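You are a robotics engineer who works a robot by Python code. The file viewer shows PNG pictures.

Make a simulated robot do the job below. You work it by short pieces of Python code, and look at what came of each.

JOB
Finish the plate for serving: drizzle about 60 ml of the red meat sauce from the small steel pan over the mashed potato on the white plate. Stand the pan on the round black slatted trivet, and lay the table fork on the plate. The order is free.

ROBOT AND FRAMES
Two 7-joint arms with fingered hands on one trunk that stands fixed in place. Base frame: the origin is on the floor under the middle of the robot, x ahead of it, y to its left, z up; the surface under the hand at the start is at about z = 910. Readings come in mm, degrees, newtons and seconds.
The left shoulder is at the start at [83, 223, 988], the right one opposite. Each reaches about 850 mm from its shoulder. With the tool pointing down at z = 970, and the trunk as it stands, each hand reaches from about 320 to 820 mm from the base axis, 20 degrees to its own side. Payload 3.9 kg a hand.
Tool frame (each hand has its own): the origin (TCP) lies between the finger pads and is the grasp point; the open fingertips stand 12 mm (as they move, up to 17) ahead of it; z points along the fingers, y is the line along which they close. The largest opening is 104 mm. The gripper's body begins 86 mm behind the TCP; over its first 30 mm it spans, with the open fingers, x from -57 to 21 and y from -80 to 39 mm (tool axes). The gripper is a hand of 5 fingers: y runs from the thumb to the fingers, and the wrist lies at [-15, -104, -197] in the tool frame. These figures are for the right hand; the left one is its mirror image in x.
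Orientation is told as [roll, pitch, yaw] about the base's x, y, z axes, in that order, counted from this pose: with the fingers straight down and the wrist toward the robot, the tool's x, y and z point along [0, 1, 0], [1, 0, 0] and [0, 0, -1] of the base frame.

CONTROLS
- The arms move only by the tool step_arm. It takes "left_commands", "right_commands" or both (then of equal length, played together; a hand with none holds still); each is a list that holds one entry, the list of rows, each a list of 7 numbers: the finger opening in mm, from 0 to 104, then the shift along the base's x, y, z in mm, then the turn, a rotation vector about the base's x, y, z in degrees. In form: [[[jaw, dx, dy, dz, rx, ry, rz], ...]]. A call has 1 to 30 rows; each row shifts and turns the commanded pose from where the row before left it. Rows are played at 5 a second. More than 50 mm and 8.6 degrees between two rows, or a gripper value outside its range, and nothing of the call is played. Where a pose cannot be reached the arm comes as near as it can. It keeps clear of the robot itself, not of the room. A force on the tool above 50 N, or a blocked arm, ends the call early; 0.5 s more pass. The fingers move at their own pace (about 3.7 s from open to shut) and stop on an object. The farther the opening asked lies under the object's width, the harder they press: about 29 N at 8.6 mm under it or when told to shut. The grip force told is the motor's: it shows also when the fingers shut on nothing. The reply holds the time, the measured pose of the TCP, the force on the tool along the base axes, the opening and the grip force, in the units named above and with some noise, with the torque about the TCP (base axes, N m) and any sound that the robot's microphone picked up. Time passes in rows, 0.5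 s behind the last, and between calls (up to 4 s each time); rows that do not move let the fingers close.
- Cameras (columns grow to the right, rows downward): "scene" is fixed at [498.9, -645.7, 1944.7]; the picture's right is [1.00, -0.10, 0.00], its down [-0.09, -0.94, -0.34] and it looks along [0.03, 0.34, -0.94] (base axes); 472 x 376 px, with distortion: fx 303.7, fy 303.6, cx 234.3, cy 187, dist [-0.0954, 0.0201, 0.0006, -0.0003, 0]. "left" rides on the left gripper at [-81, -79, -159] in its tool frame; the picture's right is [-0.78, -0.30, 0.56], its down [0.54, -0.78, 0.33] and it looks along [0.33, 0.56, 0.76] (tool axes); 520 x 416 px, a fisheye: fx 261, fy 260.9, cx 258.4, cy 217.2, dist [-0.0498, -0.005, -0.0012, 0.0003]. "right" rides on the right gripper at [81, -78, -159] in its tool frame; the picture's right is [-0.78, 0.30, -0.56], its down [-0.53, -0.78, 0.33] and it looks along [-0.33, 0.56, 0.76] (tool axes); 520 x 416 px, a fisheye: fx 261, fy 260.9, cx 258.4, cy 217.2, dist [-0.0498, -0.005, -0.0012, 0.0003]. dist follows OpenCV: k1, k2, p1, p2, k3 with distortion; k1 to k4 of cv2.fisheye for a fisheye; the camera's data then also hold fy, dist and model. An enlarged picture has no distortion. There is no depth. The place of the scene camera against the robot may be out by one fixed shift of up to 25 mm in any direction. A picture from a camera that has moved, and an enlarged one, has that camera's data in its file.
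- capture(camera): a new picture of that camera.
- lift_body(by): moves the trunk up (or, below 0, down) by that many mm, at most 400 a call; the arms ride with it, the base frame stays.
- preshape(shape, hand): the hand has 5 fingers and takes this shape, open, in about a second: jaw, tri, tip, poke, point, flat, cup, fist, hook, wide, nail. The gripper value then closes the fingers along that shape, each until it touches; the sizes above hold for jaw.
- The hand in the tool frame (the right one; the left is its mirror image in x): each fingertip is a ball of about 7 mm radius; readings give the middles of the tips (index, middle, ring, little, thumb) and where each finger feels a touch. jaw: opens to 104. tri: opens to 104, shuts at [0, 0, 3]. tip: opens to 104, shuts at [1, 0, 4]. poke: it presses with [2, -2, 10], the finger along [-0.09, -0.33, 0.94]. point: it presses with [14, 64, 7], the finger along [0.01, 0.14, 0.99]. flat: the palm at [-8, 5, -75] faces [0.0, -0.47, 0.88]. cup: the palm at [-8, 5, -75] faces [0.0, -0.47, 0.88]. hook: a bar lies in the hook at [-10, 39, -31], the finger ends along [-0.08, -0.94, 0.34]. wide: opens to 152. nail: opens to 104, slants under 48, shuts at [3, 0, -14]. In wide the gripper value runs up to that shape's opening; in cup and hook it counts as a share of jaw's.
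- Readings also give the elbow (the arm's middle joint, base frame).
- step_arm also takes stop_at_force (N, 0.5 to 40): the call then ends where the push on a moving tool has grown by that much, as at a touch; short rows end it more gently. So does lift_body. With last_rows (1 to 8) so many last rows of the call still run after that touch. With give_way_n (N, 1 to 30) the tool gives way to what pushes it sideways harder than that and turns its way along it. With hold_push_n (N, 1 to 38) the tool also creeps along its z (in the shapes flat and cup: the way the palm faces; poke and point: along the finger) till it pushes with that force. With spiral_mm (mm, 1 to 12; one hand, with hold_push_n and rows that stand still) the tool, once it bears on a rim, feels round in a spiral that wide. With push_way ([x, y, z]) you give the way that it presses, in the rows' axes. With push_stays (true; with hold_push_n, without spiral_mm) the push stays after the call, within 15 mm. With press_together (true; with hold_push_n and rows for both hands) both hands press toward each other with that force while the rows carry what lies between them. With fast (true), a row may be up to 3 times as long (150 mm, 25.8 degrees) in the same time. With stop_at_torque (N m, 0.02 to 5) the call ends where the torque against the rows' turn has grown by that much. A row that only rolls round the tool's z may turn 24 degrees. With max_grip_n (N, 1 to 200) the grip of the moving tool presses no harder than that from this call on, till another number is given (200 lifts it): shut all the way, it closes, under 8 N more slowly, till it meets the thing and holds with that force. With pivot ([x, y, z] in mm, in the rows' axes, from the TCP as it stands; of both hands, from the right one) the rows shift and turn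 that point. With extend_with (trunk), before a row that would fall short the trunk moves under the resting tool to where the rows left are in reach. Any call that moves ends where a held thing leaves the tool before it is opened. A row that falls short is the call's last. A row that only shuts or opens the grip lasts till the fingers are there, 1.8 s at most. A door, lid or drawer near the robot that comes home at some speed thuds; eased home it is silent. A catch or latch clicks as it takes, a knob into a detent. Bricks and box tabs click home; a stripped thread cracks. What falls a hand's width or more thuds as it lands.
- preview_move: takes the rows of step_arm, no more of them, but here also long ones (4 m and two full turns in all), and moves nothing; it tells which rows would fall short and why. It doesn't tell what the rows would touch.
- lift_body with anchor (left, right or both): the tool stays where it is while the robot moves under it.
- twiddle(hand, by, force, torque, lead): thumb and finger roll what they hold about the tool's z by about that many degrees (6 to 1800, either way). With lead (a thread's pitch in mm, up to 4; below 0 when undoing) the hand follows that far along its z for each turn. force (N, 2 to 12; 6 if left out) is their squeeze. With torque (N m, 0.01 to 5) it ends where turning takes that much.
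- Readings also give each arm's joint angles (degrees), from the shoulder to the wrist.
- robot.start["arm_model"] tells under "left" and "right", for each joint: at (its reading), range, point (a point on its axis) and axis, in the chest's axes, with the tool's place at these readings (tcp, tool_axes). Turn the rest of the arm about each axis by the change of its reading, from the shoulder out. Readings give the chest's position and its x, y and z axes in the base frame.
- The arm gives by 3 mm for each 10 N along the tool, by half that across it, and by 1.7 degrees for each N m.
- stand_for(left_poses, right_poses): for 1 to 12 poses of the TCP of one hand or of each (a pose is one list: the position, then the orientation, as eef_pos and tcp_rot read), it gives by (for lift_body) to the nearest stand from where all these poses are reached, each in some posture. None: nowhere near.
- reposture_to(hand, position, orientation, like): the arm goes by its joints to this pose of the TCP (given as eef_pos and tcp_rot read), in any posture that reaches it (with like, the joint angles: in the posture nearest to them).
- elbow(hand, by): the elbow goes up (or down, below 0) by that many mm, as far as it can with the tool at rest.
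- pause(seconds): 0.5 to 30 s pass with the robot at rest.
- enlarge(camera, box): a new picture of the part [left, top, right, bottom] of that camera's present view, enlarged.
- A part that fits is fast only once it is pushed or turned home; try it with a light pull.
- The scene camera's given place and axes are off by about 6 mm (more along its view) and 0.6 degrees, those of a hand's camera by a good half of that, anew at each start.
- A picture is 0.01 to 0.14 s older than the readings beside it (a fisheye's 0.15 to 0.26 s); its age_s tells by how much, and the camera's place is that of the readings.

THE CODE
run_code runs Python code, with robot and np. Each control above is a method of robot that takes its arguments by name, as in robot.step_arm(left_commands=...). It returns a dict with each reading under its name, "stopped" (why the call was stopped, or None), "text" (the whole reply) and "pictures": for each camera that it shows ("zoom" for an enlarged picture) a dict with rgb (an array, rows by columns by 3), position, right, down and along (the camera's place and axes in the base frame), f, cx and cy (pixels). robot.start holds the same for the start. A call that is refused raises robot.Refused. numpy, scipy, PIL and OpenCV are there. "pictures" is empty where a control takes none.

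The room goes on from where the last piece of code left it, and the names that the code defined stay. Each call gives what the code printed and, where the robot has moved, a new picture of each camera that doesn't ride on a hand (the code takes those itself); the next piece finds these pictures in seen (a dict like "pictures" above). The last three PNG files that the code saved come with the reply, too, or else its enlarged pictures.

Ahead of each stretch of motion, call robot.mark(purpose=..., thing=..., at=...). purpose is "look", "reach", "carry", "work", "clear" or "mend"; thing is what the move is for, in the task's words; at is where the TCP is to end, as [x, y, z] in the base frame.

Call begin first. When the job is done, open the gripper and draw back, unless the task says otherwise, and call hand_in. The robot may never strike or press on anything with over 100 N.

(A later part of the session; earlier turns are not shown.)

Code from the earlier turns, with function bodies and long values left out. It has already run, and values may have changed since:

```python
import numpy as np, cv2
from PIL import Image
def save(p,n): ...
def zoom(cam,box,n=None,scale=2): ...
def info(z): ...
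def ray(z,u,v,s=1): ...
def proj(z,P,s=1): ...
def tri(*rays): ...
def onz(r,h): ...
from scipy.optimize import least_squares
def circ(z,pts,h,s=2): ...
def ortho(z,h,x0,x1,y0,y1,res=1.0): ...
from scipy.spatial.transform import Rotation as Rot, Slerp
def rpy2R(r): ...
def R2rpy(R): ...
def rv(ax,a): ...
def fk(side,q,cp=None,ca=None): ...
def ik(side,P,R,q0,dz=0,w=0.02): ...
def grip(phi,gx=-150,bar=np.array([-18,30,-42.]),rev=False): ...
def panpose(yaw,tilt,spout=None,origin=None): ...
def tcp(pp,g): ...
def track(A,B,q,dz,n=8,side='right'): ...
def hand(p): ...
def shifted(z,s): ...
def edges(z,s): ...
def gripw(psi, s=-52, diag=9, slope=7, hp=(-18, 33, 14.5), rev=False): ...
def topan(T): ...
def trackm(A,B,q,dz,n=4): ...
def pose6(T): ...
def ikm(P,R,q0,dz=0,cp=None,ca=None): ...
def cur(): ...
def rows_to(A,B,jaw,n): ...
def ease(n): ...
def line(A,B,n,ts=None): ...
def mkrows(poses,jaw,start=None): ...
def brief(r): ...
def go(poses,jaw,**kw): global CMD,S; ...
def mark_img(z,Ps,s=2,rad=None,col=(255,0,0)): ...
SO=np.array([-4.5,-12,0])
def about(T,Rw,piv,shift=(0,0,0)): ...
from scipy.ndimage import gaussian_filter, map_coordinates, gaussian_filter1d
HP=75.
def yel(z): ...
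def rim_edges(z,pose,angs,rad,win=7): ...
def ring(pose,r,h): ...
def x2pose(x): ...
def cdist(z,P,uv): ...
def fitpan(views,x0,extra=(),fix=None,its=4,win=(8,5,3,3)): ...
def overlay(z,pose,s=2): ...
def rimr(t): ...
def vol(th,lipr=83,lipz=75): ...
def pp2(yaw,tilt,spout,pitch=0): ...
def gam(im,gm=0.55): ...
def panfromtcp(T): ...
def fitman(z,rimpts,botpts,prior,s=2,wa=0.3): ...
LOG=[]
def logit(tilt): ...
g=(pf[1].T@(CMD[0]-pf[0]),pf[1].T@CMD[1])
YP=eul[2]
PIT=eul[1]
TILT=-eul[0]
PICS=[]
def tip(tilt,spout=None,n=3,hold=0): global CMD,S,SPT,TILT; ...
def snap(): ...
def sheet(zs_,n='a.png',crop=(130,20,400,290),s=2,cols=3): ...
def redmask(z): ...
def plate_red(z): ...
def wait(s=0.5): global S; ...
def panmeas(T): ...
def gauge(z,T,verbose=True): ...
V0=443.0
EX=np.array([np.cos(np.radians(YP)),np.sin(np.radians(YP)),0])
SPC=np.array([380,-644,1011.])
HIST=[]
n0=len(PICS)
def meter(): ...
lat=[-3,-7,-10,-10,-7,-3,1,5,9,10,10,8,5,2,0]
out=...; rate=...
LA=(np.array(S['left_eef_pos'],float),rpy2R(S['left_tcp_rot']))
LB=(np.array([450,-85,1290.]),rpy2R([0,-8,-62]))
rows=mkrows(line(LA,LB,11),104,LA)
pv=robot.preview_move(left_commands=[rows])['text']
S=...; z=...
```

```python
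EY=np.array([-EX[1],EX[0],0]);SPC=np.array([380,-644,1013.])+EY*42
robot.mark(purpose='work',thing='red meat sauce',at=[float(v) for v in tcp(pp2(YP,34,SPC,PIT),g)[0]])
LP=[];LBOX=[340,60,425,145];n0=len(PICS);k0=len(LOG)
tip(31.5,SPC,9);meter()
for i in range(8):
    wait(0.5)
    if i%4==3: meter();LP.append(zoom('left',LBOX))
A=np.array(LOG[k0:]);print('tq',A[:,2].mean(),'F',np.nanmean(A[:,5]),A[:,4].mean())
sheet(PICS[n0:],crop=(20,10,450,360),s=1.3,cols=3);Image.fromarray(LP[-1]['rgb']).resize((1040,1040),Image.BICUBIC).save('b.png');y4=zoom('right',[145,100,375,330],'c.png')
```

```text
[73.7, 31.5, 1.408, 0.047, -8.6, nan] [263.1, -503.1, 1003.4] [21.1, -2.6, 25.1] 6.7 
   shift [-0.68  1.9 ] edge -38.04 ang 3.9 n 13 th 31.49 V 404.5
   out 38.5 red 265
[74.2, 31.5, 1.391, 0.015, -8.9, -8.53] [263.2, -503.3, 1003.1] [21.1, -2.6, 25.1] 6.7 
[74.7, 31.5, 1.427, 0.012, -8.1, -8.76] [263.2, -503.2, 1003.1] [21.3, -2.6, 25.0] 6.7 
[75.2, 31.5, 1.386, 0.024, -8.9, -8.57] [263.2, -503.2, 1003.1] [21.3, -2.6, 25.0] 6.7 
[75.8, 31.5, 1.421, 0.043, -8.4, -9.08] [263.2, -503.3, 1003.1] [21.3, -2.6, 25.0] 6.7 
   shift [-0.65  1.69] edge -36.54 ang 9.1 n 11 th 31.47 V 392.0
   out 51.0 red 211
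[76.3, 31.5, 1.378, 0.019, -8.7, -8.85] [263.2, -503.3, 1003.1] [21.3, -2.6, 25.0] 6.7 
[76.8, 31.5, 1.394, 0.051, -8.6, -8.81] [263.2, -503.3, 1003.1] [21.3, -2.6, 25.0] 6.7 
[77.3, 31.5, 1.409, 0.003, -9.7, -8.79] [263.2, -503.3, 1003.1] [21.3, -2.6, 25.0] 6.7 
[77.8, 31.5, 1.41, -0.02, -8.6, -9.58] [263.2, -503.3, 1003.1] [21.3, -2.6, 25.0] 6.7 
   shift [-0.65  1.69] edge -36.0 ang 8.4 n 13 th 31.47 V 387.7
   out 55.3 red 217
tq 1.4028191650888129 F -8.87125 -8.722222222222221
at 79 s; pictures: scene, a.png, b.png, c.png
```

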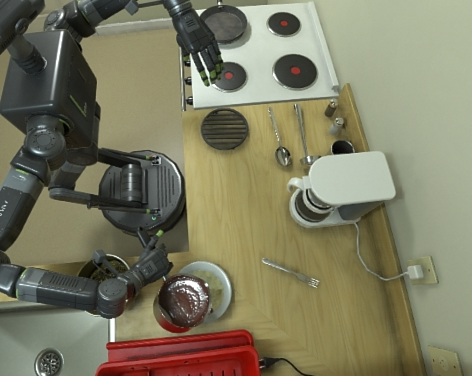

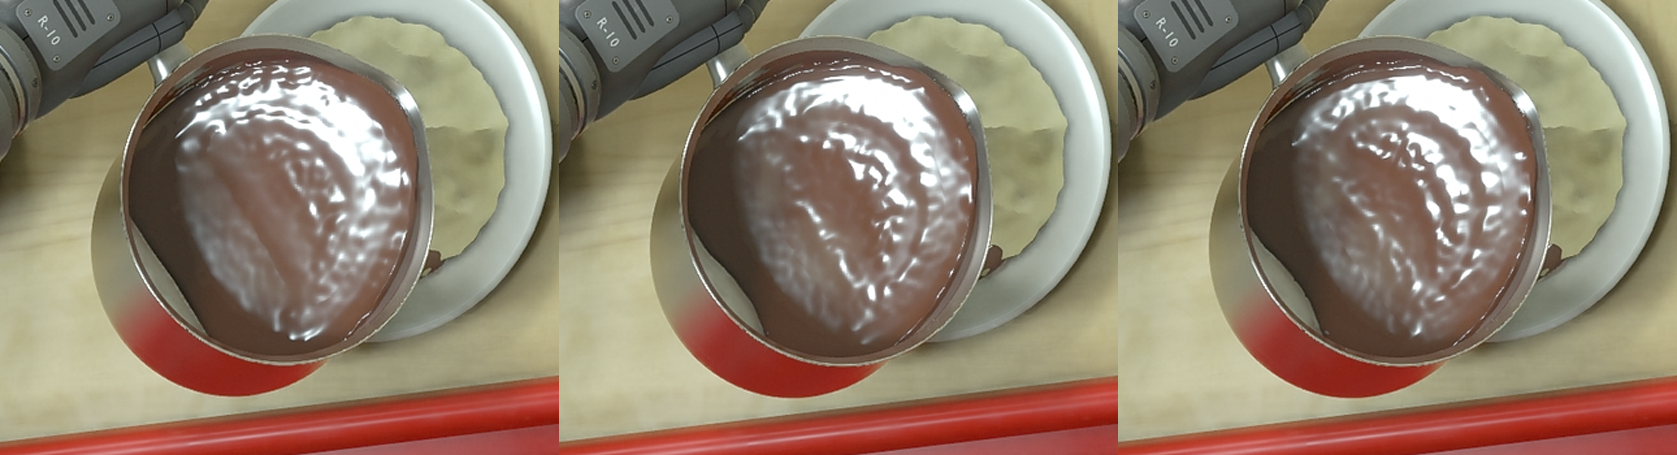

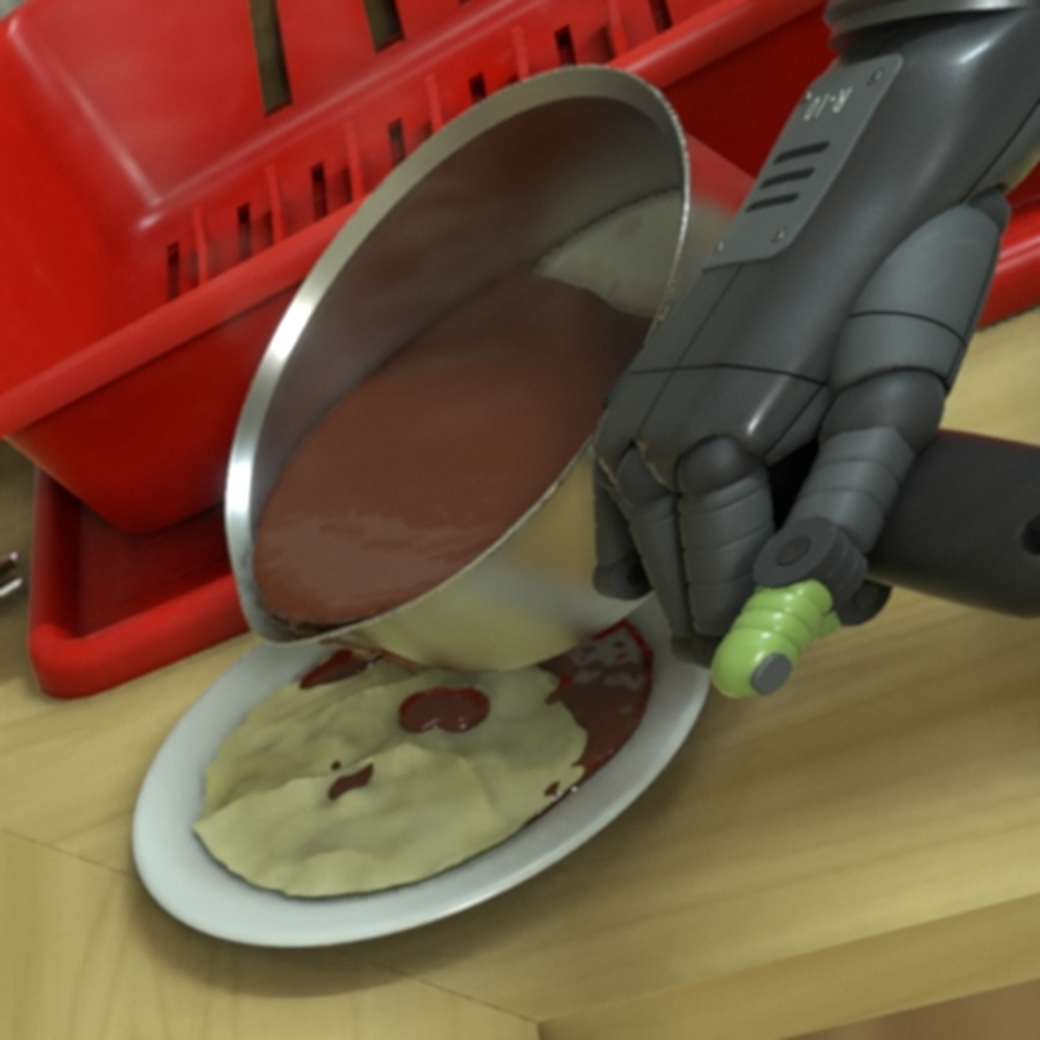

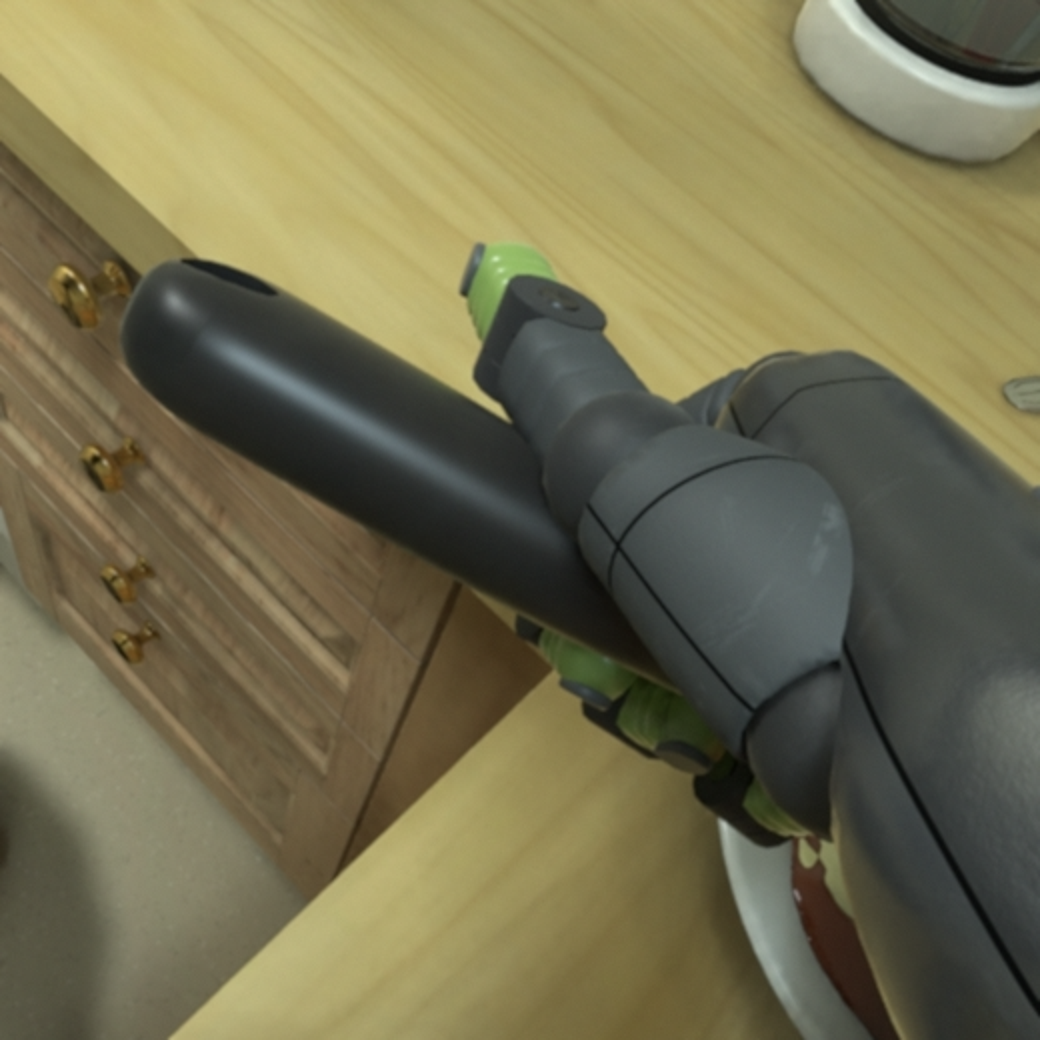

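```python
def autofit(z,prior,its=3):
    zz=shifted(z,SO);im=gaussian_filter(np.sqrt(z['rgb'].astype(float)),(0.6,0.6,0));p=prior
    def prof(P): uv=proj(zz,p[0]+P@p[1].T);return np.stack([map_coordinates(im[...,c],[uv[:,1],uv[:,0]],order=1,mode='nearest') for c in range(3)],-1),uv
    gp=np.array([-140,0,70.]);gw=prior[0]+prior[1]@gp
    def mk_(x):
        R=prior[1]@Rot.from_rotvec(np.radians(x[3:])).as_matrix();return gw+x[:3]-R@gp,R
    x=np.zeros(6)
    for w in (4,2.5,1.5)[:its]:
        ur=[];ub=[]
        for an in list(range(-170,20,6))+list(range(130,175,6)):
            rr=np.arange(-w,w,0.05)+76.3
            P=lambda t:np.c_[rr*np.cos(t),rr*np.sin(t),np.full(len(rr),HP)]
            q=np.mean([prof(P(t))[0][:,2] for t in np.radians(an+np.arange(-3,4))],0)
            ur.append(prof(P(np.radians(an)))[1][np.argmin(gaussian_filter1d(q,8,order=2,mode='nearest'))])
        for an in range(-135,-44,6):
            rr=np.arange(-w-1,w+1,0.05)+73
            P=lambda t:np.c_[rr*np.cos(t),rr*np.sin(t),np.full(len(rr),2.)]
            q=np.mean([prof(P(t))[0] for t in np.radians(an+np.arange(-3,4))],0);d=np.linalg.norm(gaussian_filter1d(q,6,axis=0,order=1,mode='nearest'),axis=1)
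            uv=prof(P(np.radians(an)))[1]
            if uv[:,0].min()>0 and uv[:,1].max()<375: ub.append(uv[np.argmax(d)])
        ur=np.array(ur);ub=np.array(ub)
        if len(ub)<3:return None
        def f(x):
            q=mk_(x);return np.concatenate([cdist(zz,ring(q,76.3,HP),ur),cdist(zz,ring(q,73,2),ub),x[:3]*[0.1,0.1,1],x[3:]*0.1])
        s_=least_squares(f,x,loss='soft_l1',f_scale=0.5);x=s_.x;p=mk_(x)
    return p,x,np.median(np.abs(s_.fun))
print(len(PICS),len(HIST))
idx=list(range(len(PICS)-13,len(PICS)));Ts=[h[3] for h in HIST[:8]]+[HIST[7][3]]*2+[h[3] for h in HIST[8:]]
FITS={}
for i,T in zip(idx,Ts):
    pr=panmeas(T);p,x,e=autofit(PICS[i],pr);FITS[i]=p
    print(i,'meas',round(np.degrees(np.arccos(pr[1][2,2])),2),'img',Rot.from_matrix(p[1]).as_euler('xyz',degrees=True),x,round(e,2))
def panview(z,p,h,xr=(-80,80),yr=(30,92),res=0.2):
    X,Y=np.meshgrid(np.arange(*xr,res),np.arange(yr[1],yr[0],-res));uv=proj(shifted(z,SO),p[0]+np.c_[X.ravel(),Y.ravel(),np.full(X.size,h)]@p[1].T).astype(np.float32)
    return gam(cv2.remap(z['rgb'],uv[:,0].reshape(X.shape),uv[:,1].reshape(X.shape),cv2.INTER_CUBIC),.6)
sel=[idx[0],idx[3],idx[6],idx[9],idx[10],idx[12]]
ims=[panview(PICS[i],FITS[i],72) for i in sel]
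Image.fromarray(np.vstack([np.hstack(ims[i:i+2]) for i in (0,2,4)])).save('a.png')
ims=[panview(PICS[i],FITS[i],1.5,yr=(-60,0)) for i in sel]
Image.fromarray(np.vstack([np.hstack(ims[i:i+2]) for i in (0,2,4)])).save('b.png')
Image.fromarray(np.hstack([LP[0]['rgb'][250:500,50:380],LP[1]['rgb'][250:500,50:380]])).resize((1980,750),Image.BICUBIC).save('c.png')
```

```text
24 11
11 meas 31.7 img [-31.52  -3.57 -64.24] [10.81  5.47  0.12 -0.01  0.27 -5.19] 0.12
12 meas 32.11 img [-31.56  -4.04 -64.87] [14.2   5.34  0.13  0.29  0.32 -6.02] 0.11
13 meas 32.47 img [-32.25  -4.04 -64.84] [12.69  5.81  0.13 -0.01  0.08 -6.19] 0.1
14 meas 32.29 img [-32.42  -3.68 -64.35] [11.92  4.93  0.12 -0.35  0.27 -5.6 ] 0.15
15 meas 32.89 img [-32.99  -3.83 -64.24] [11.65  5.04  0.12 -0.31  0.25 -5.66] 0.13
16 meas 32.89 img [-32.97  -3.7  -63.86] [11.88  5.68  0.12 -0.26 -0.02 -5.01] 0.11
17 meas 33.4 img [-33.49  -4.26 -64.18] [13.3   4.93  0.12 -0.31 -0.16 -5.65] 0.13
18 meas 29.48 img [-29.28  -4.21 -65.37] [14.68  5.95  0.14 -0.08  0.02 -6.61] 0.14
19 meas 29.48 img [-29.38  -4.13 -65.21] [14.47  5.84  0.14 -0.16  0.01 -6.43] 0.12
20 meas 29.48 img [-29.42  -4.06 -65.04] [14.62  5.68  0.14 -0.2  -0.01 -6.25] 0.11
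21 meas 31.49 img [-31.9   -4.27 -64.56] [14.34  7.13  0.13 -0.65 -0.12 -6.04] 0.11
22 meas 31.47 img [-31.97  -4.07 -64.21] [13.22  6.46  0.13 -0.7  -0.35 -5.67] 0.15
23 meas 31.47 img [-31.95  -4.15 -64.32] [13.5   6.57  0.13 -0.7  -0.36 -5.8 ] 0.13
at 79 s; pictures: a.png, b.png, c.png
```

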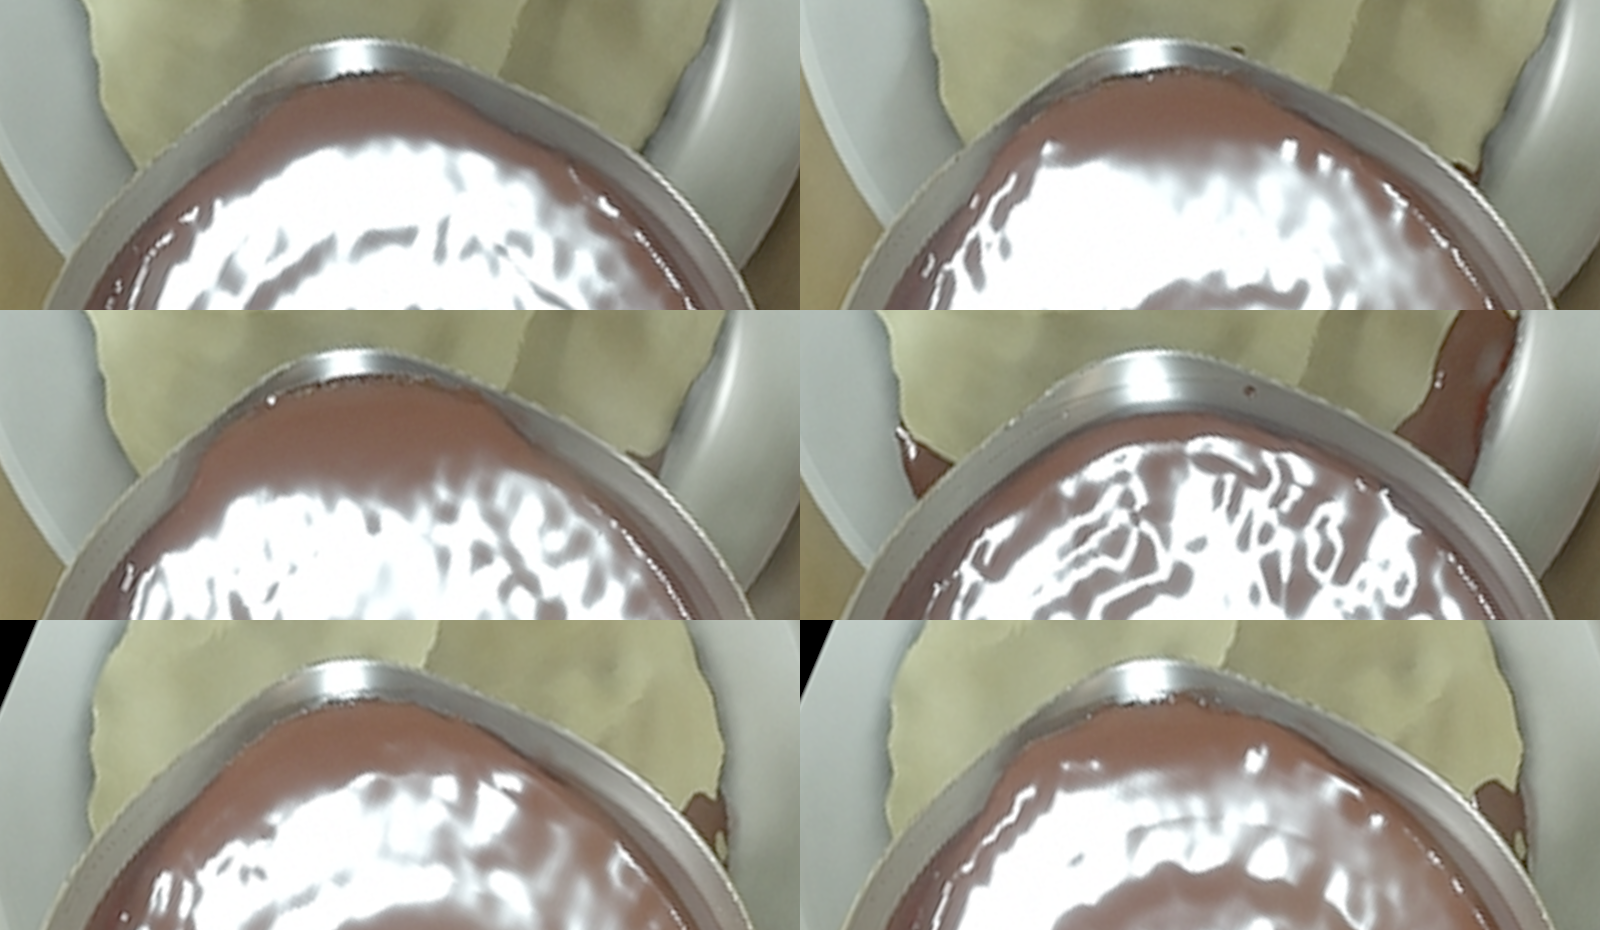

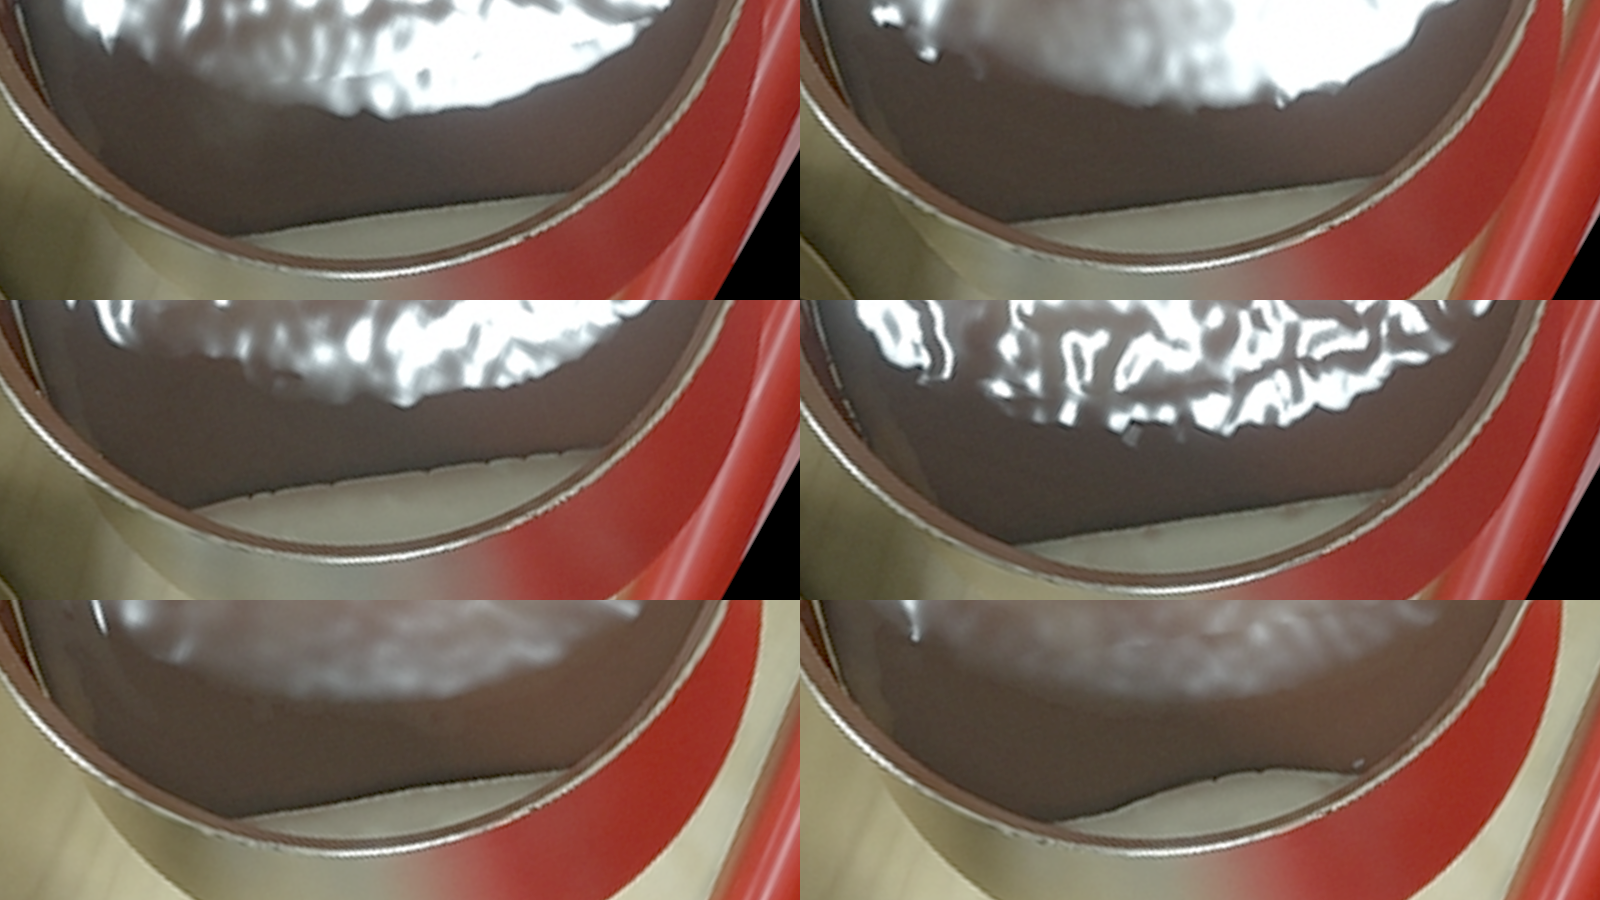

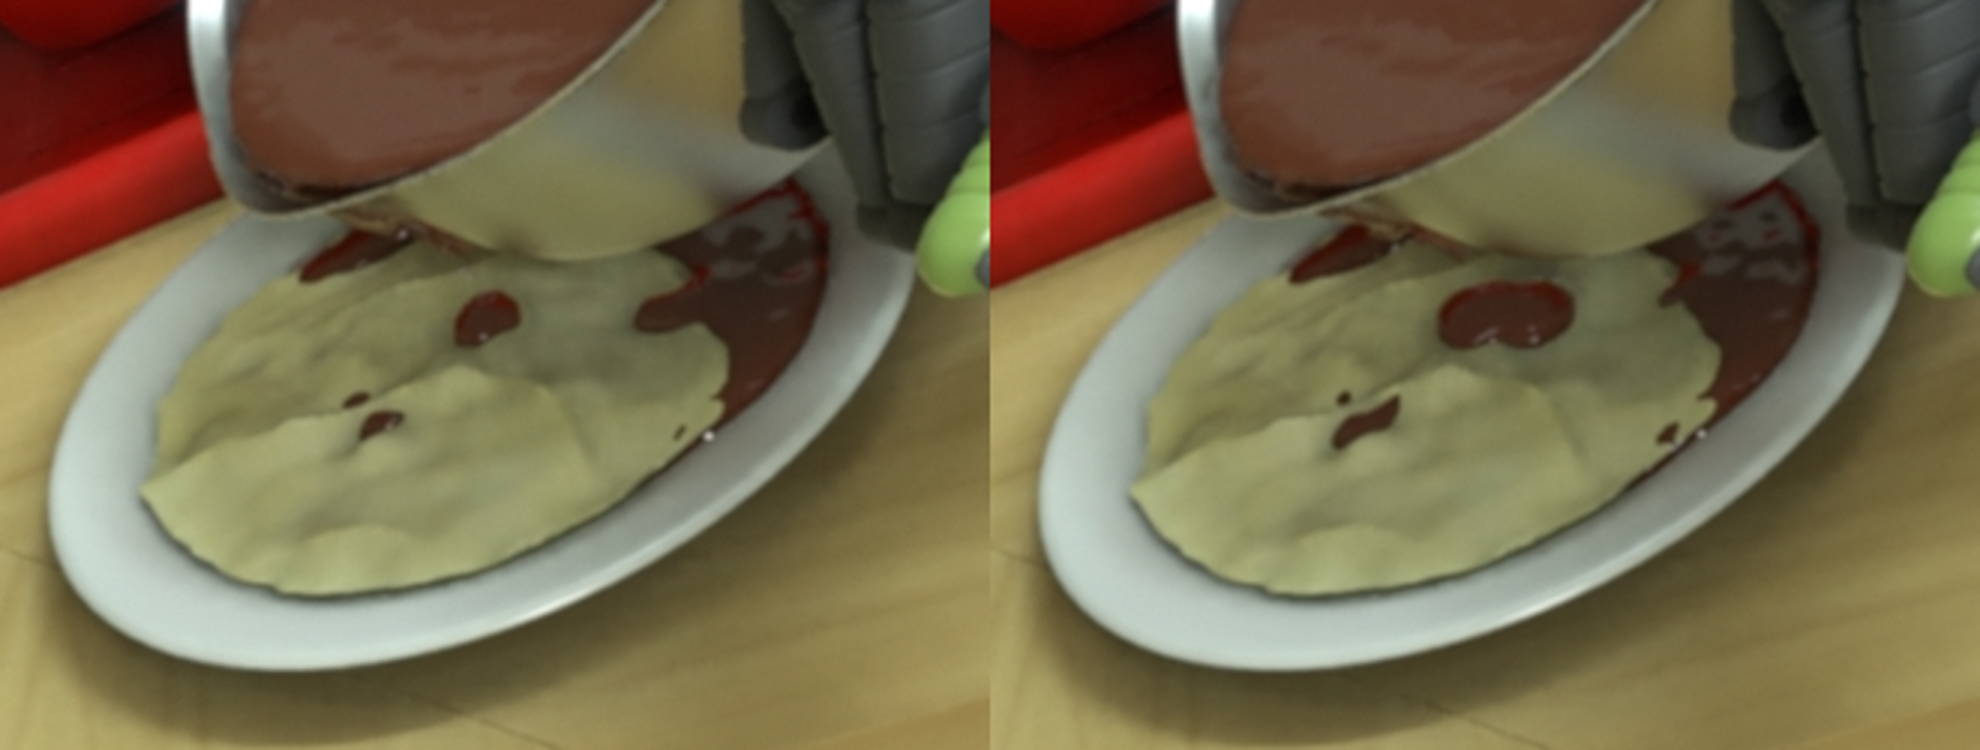

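```python
TQ0=1.434;KML=0.00186
SPC=np.array([380,-644,1013.])+EY*58-EX*10
n0=len(PICS);k0=len(LOG);l0=len(LP);LP.append(zoom('left',LBOX))
tip(32.7,SPC,7);meter();LP.append(zoom('left',LBOX))
back=False
for i in range(16):
    wait(0.5)
    if i%4==3: meter();LP.append(zoom('left',LBOX))
    if i>=4 and (TQ0-np.mean([l[2] for l in LOG[-6:]]))/KML>48: back=True;break
est=(TQ0-np.mean([l[2] for l in LOG[-8:]]))/KML;print('est',est,'F',np.nanmean([l[5] for l in LOG[-8:]]))
if back or est>38: tip(27,None,4);LP.append(zoom('left',LBOX))
sheet(PICS[n0:],crop=(20,0,450,350),s=1.3,cols=3);sheet(LP[l0:],'b.png',crop=(40,220,380,500),s=1.7,cols=3)
```

```text
[84.4, 32.7, 1.427, 0.012, -8.6, nan] [272.0, -486.6, 1005.3] [21.1, -1.2, 25.2] 6.6 
   shift [-1.02  2.33] edge -44.86 ang 2.6 n 11 th 32.88 V 486.1
   out -43.1 red 716
[85.0, 32.7, 1.387, 0.002, -8.4, -8.93] [272.4, -486.6, 1005.6] [21.1, -1.2, 25.2] 6.6 
[85.5, 32.7, 1.365, 0.001, -8.0, -9.01] [272.4, -486.5, 1005.6] [21.1, -1.2, 25.2] 6.6 
[86.0, 32.7, 1.387, 0.002, -9.7, -8.8] [272.4, -486.6, 1005.6] [21.1, -1.2, 25.2] 6.6 
[86.5, 32.7, 1.409, 0.003, -8.4, -9.09] [272.4, -486.6, 1005.6] [21.1, -1.2, 25.2] 6.6 
   shift [-1.08  2.44] edge -44.57 ang 3.7 n 13 th 32.88 V 483.5
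   out -40.5 red 821
[87.0, 32.7, 1.373, 0.028, -8.8, -8.88] [272.4, -486.6, 1005.6] [21.1, -1.2, 25.2] 6.6 
[87.6, 32.7, 1.356, -0.004, -9.4, -8.97] [272.4, -486.6, 1005.6] [21.1, -1.2, 25.2] 6.6 
[88.1, 32.7, 1.382, 0.011, -8.9, -8.73] [272.4, -486.6, 1005.6] [21.1, -1.2, 25.2] 6.6 
[88.6, 32.7, 1.374, 0.006, -8.8, -8.48] [272.4, -486.6, 1005.6] [21.1, -1.2, 25.2] 6.6 
   shift [-1.08  2.44] edge -44.57 ang 3.7 n 13 th 32.88 V 483.5
   out -40.5 red 792
[89.2, 32.7, 1.364, 0.023, -8.4, -8.47] [272.4, -486.6, 1005.6] [21.1, -1.2, 25.2] 6.6 
[89.7, 32.7, 1.374, 0.006, -9.4, -8.85] [272.4, -486.6, 1005.6] [21.1, -1.2, 25.2] 6.6 
[90.2, 32.7, 1.377, 0.042, -8.6, -8.56] [272.4, -486.6, 1005.6] [21.1, -1.2, 25.2] 6.6 
[90.7, 32.7, 1.374, -0.016, -9.3, -9.02] [272.4, -486.6, 1005.6] [21.1, -1.2, 25.2] 6.6 
   shift [-1.11  2.41] edge -44.56 ang 3.8 n 13 th 32.88 V 483.4
   out -40.4 red 908
[91.2, 32.7, 1.35, 0.028, -9.4, -9.17] [272.4, -486.6, 1005.6] [21.1, -1.2, 25.2] 6.6 
[91.7, 32.7, 1.378, 0.019, -9.3, -8.95] [272.4, -486.6, 1005.6] [21.1, -1.2, 25.2] 6.6 
[92.3, 32.7, 1.36, 0.01, -8.8, -9.05] [272.4, -486.6, 1005.7] [21.1, -1.2, 25.2] 6.6 
[92.8, 32.7, 1.329, 0.004, -9.0, -8.97] [272.4, -486.6, 1005.6] [21.1, -1.2, 25.2] 6.6 
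   shift [-1.13  2.41] edge -44.6 ang 3.8 n 13 th 32.88 V 483.7
   out -40.7 red 1438
est 38.08302579507824 F -8.879999999999999
[94.1, 27.0, 1.323, 0.058, -8.5, nan] [274.1, -486.0, 998.1] [21.3, -7.0, 25.0] 6.6
at 94 s; pictures: scene, a.png, b.png
```

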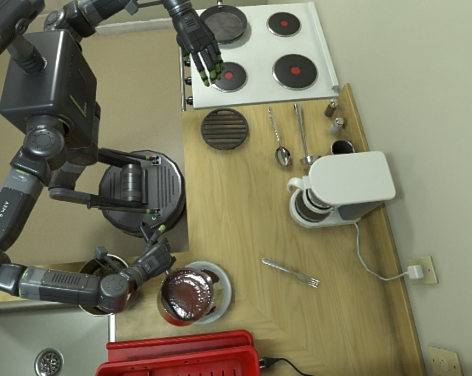

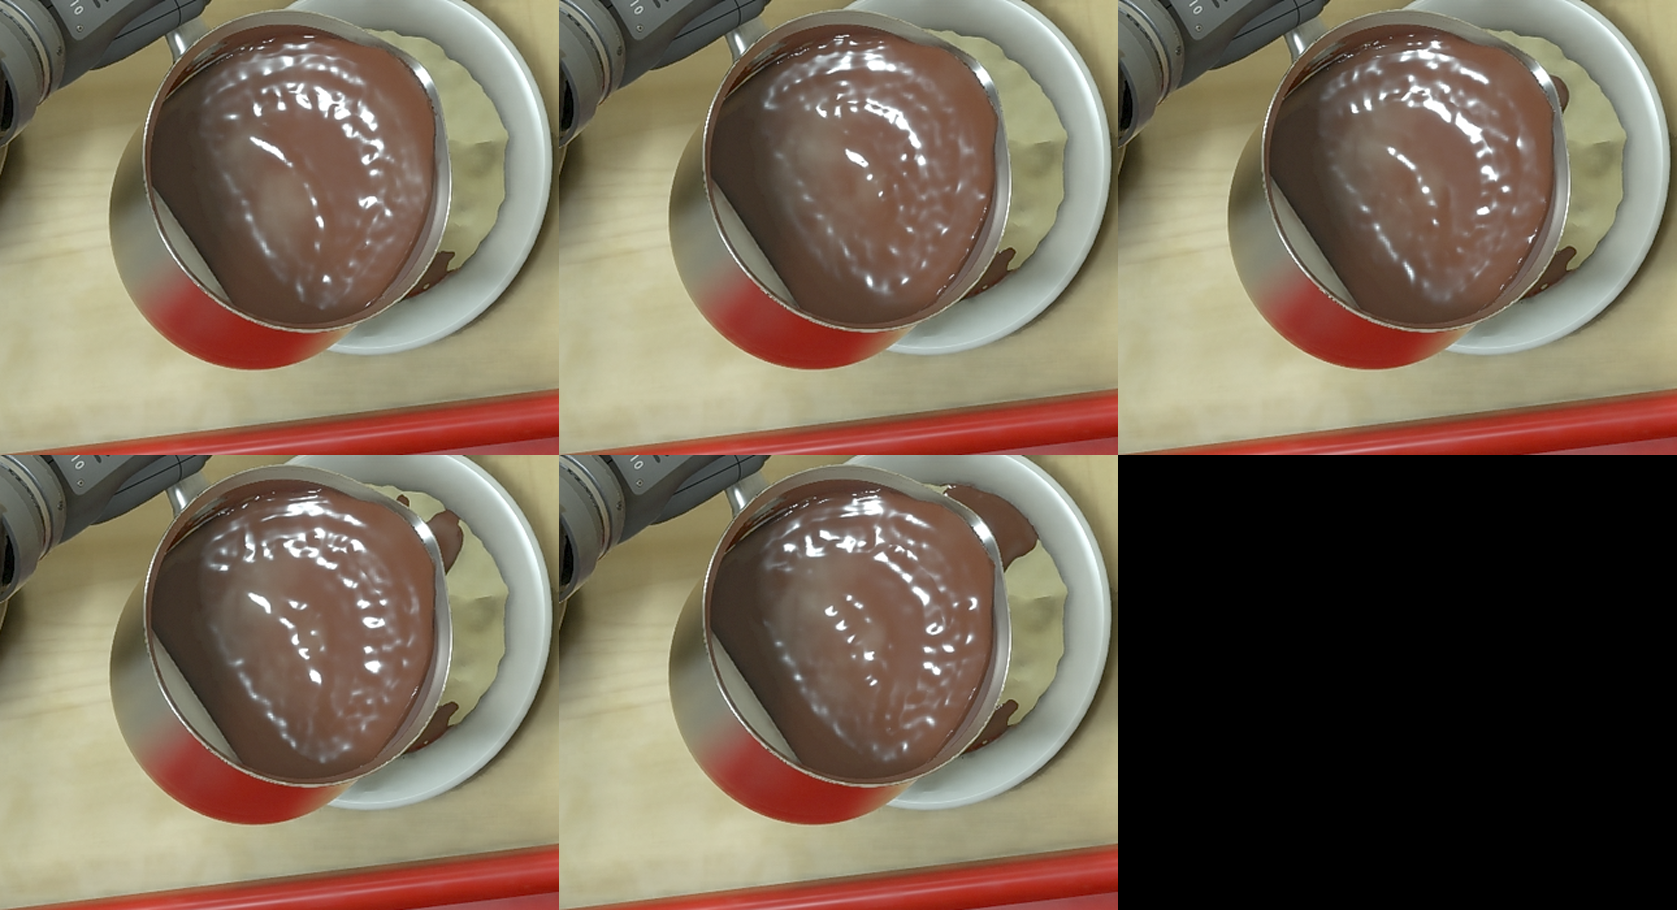

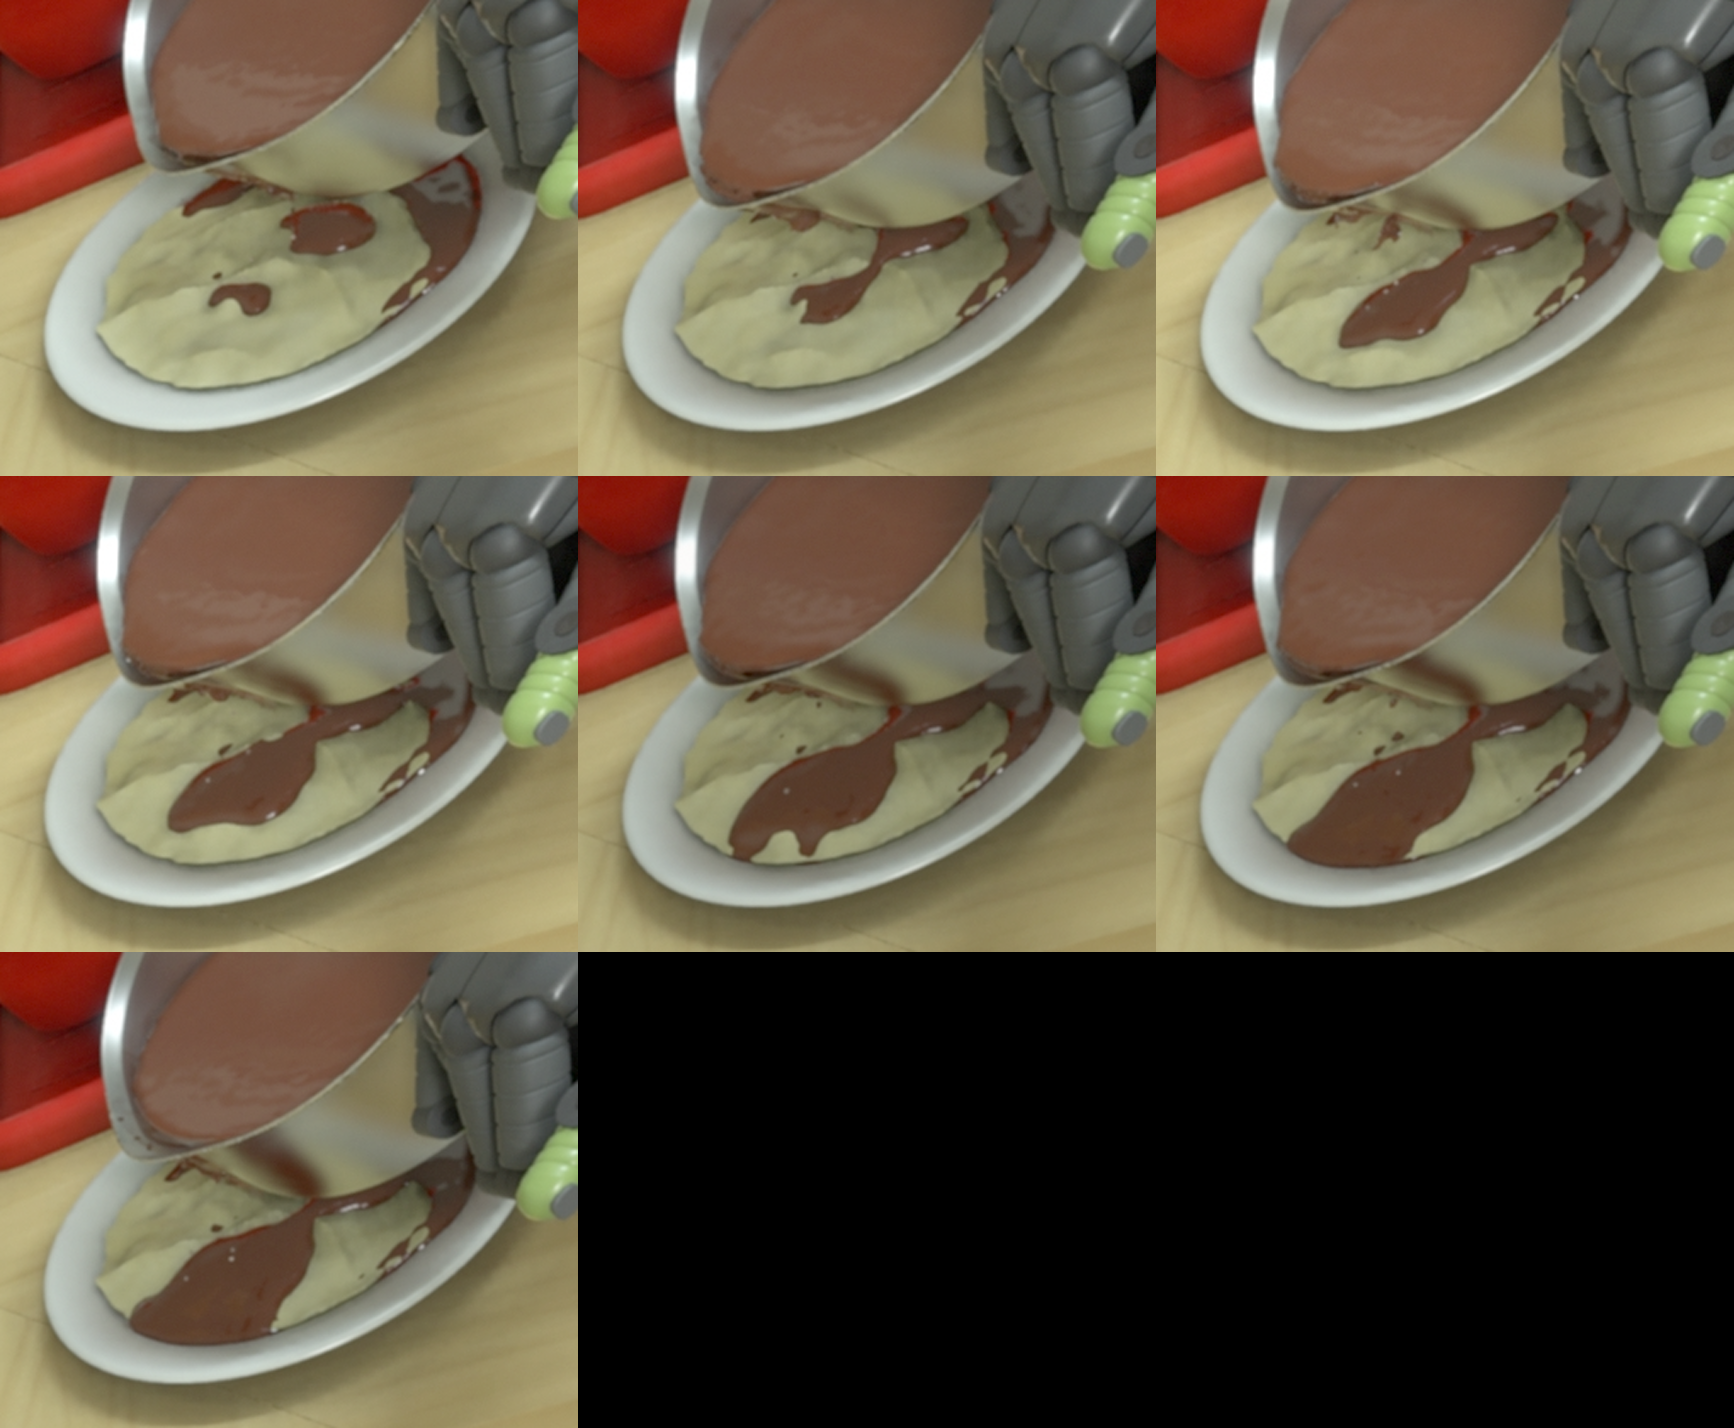

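```python
k1=len(LOG)
for i in range(10): wait(0.5)
A=np.array(LOG[k1-1:]);print('tq',A[:,2].mean(),(TQ0-A[:,2].mean())/KML,'F',np.nanmean(A[:,5]),A[:,4].mean())
B=np.array(LOG[k0:k1-1]);print('slope',np.polyfit(B[:,0]-93,B[:,2],1))
z=snap();LP.append(zoom('left',LBOX,'b.png'));y5=zoom('right',[145,100,375,330])
ims=[]
for i,h in zip(range(n0,n0+5),HIST[-5:]):
    p,x,e=autofit(PICS[i],panmeas(h[3]));FITS[i]=p;print(i,Rot.from_matrix(p[1]).as_euler('xyz',degrees=True),x);ims.append(panview(PICS[i],p,1.5,yr=(-60,0)))
ims.append(panview(PICS[11],FITS[11],1.5,yr=(-60,0)))
Image.fromarray(np.vstack([np.hstack(ims[i:i+2]) for i in (0,2,4)])).save('a.png')
Image.fromarray(np.hstack([y4['rgb'],y5['rgb']])).resize((1560,780),Image.BICUBIC).save('c.png')
```

```text
[98.6, 27.0, 1.35, 0.05, -7.9, -8.89] [273.7, -485.8, 998.1] [21.4, -7.1, 25.1] 6.6 
[99.2, 27.0, 1.362, 0.068, -8.6, -8.56] [273.7, -485.8, 998.0] [21.4, -7.1, 25.1] 6.6 
[99.7, 27.0, 1.35, 0.05, -9.0, -8.81] [273.7, -485.8, 998.0] [21.4, -7.1, 25.1] 6.6 
[100.2, 27.0, 1.35, 0.05, -8.7, -8.93] [273.7, -485.8, 998.0] [21.4, -7.1, 25.1] 6.6 
[100.7, 27.0, 1.371, 0.073, -9.1, -8.45] [273.7, -485.8, 998.1] [21.4, -7.1, 25.1] 6.6 
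[101.2, 27.0, 1.339, 0.09, -9.3, -8.62] [273.7, -485.8, 998.0] [21.4, -7.1, 25.1] 6.6 
[101.8, 27.0, 1.381, 0.055, -8.7, -8.81] [273.7, -485.8, 998.0] [21.4, -7.1, 25.1] 6.6 
[102.3, 27.0, 1.381, 0.055, -8.1, -8.59] [273.7, -485.8, 998.1] [21.4, -7.1, 25.1] 6.6 
[102.8, 27.0, 1.382, 0.011, -7.7, -8.69] [273.7, -485.8, 998.1] [21.4, -7.1, 25.1] 6.6 
[103.3, 27.0, 1.346, 0.036, -9.0, -8.6] [273.7, -485.8, 998.0] [21.4, -7.1, 25.1] 6.6 
tq 1.3576615319320915 41.04218713328411 F -8.695 -8.6
slope [-0.01  1.35]
24 [-33.55  -4.4  -63.72] [12.87  6.41  0.12 -0.88 -0.57 -5.58]
25 [-33.64  -4.08 -63.39] [12.01  6.15  0.12 -0.94 -0.48 -5.14]
26 [-33.65  -4.05 -63.31] [11.82  6.07  0.11 -0.94 -0.5  -5.05]
27 [-33.63  -4.05 -63.29] [11.75  6.03  0.12 -0.93 -0.51 -5.04]
28 [-33.62  -4.08 -63.31] [11.79  6.06  0.12 -0.92 -0.53 -5.07]
at 104 s; pictures: scene, b.png, a.png, c.png
```

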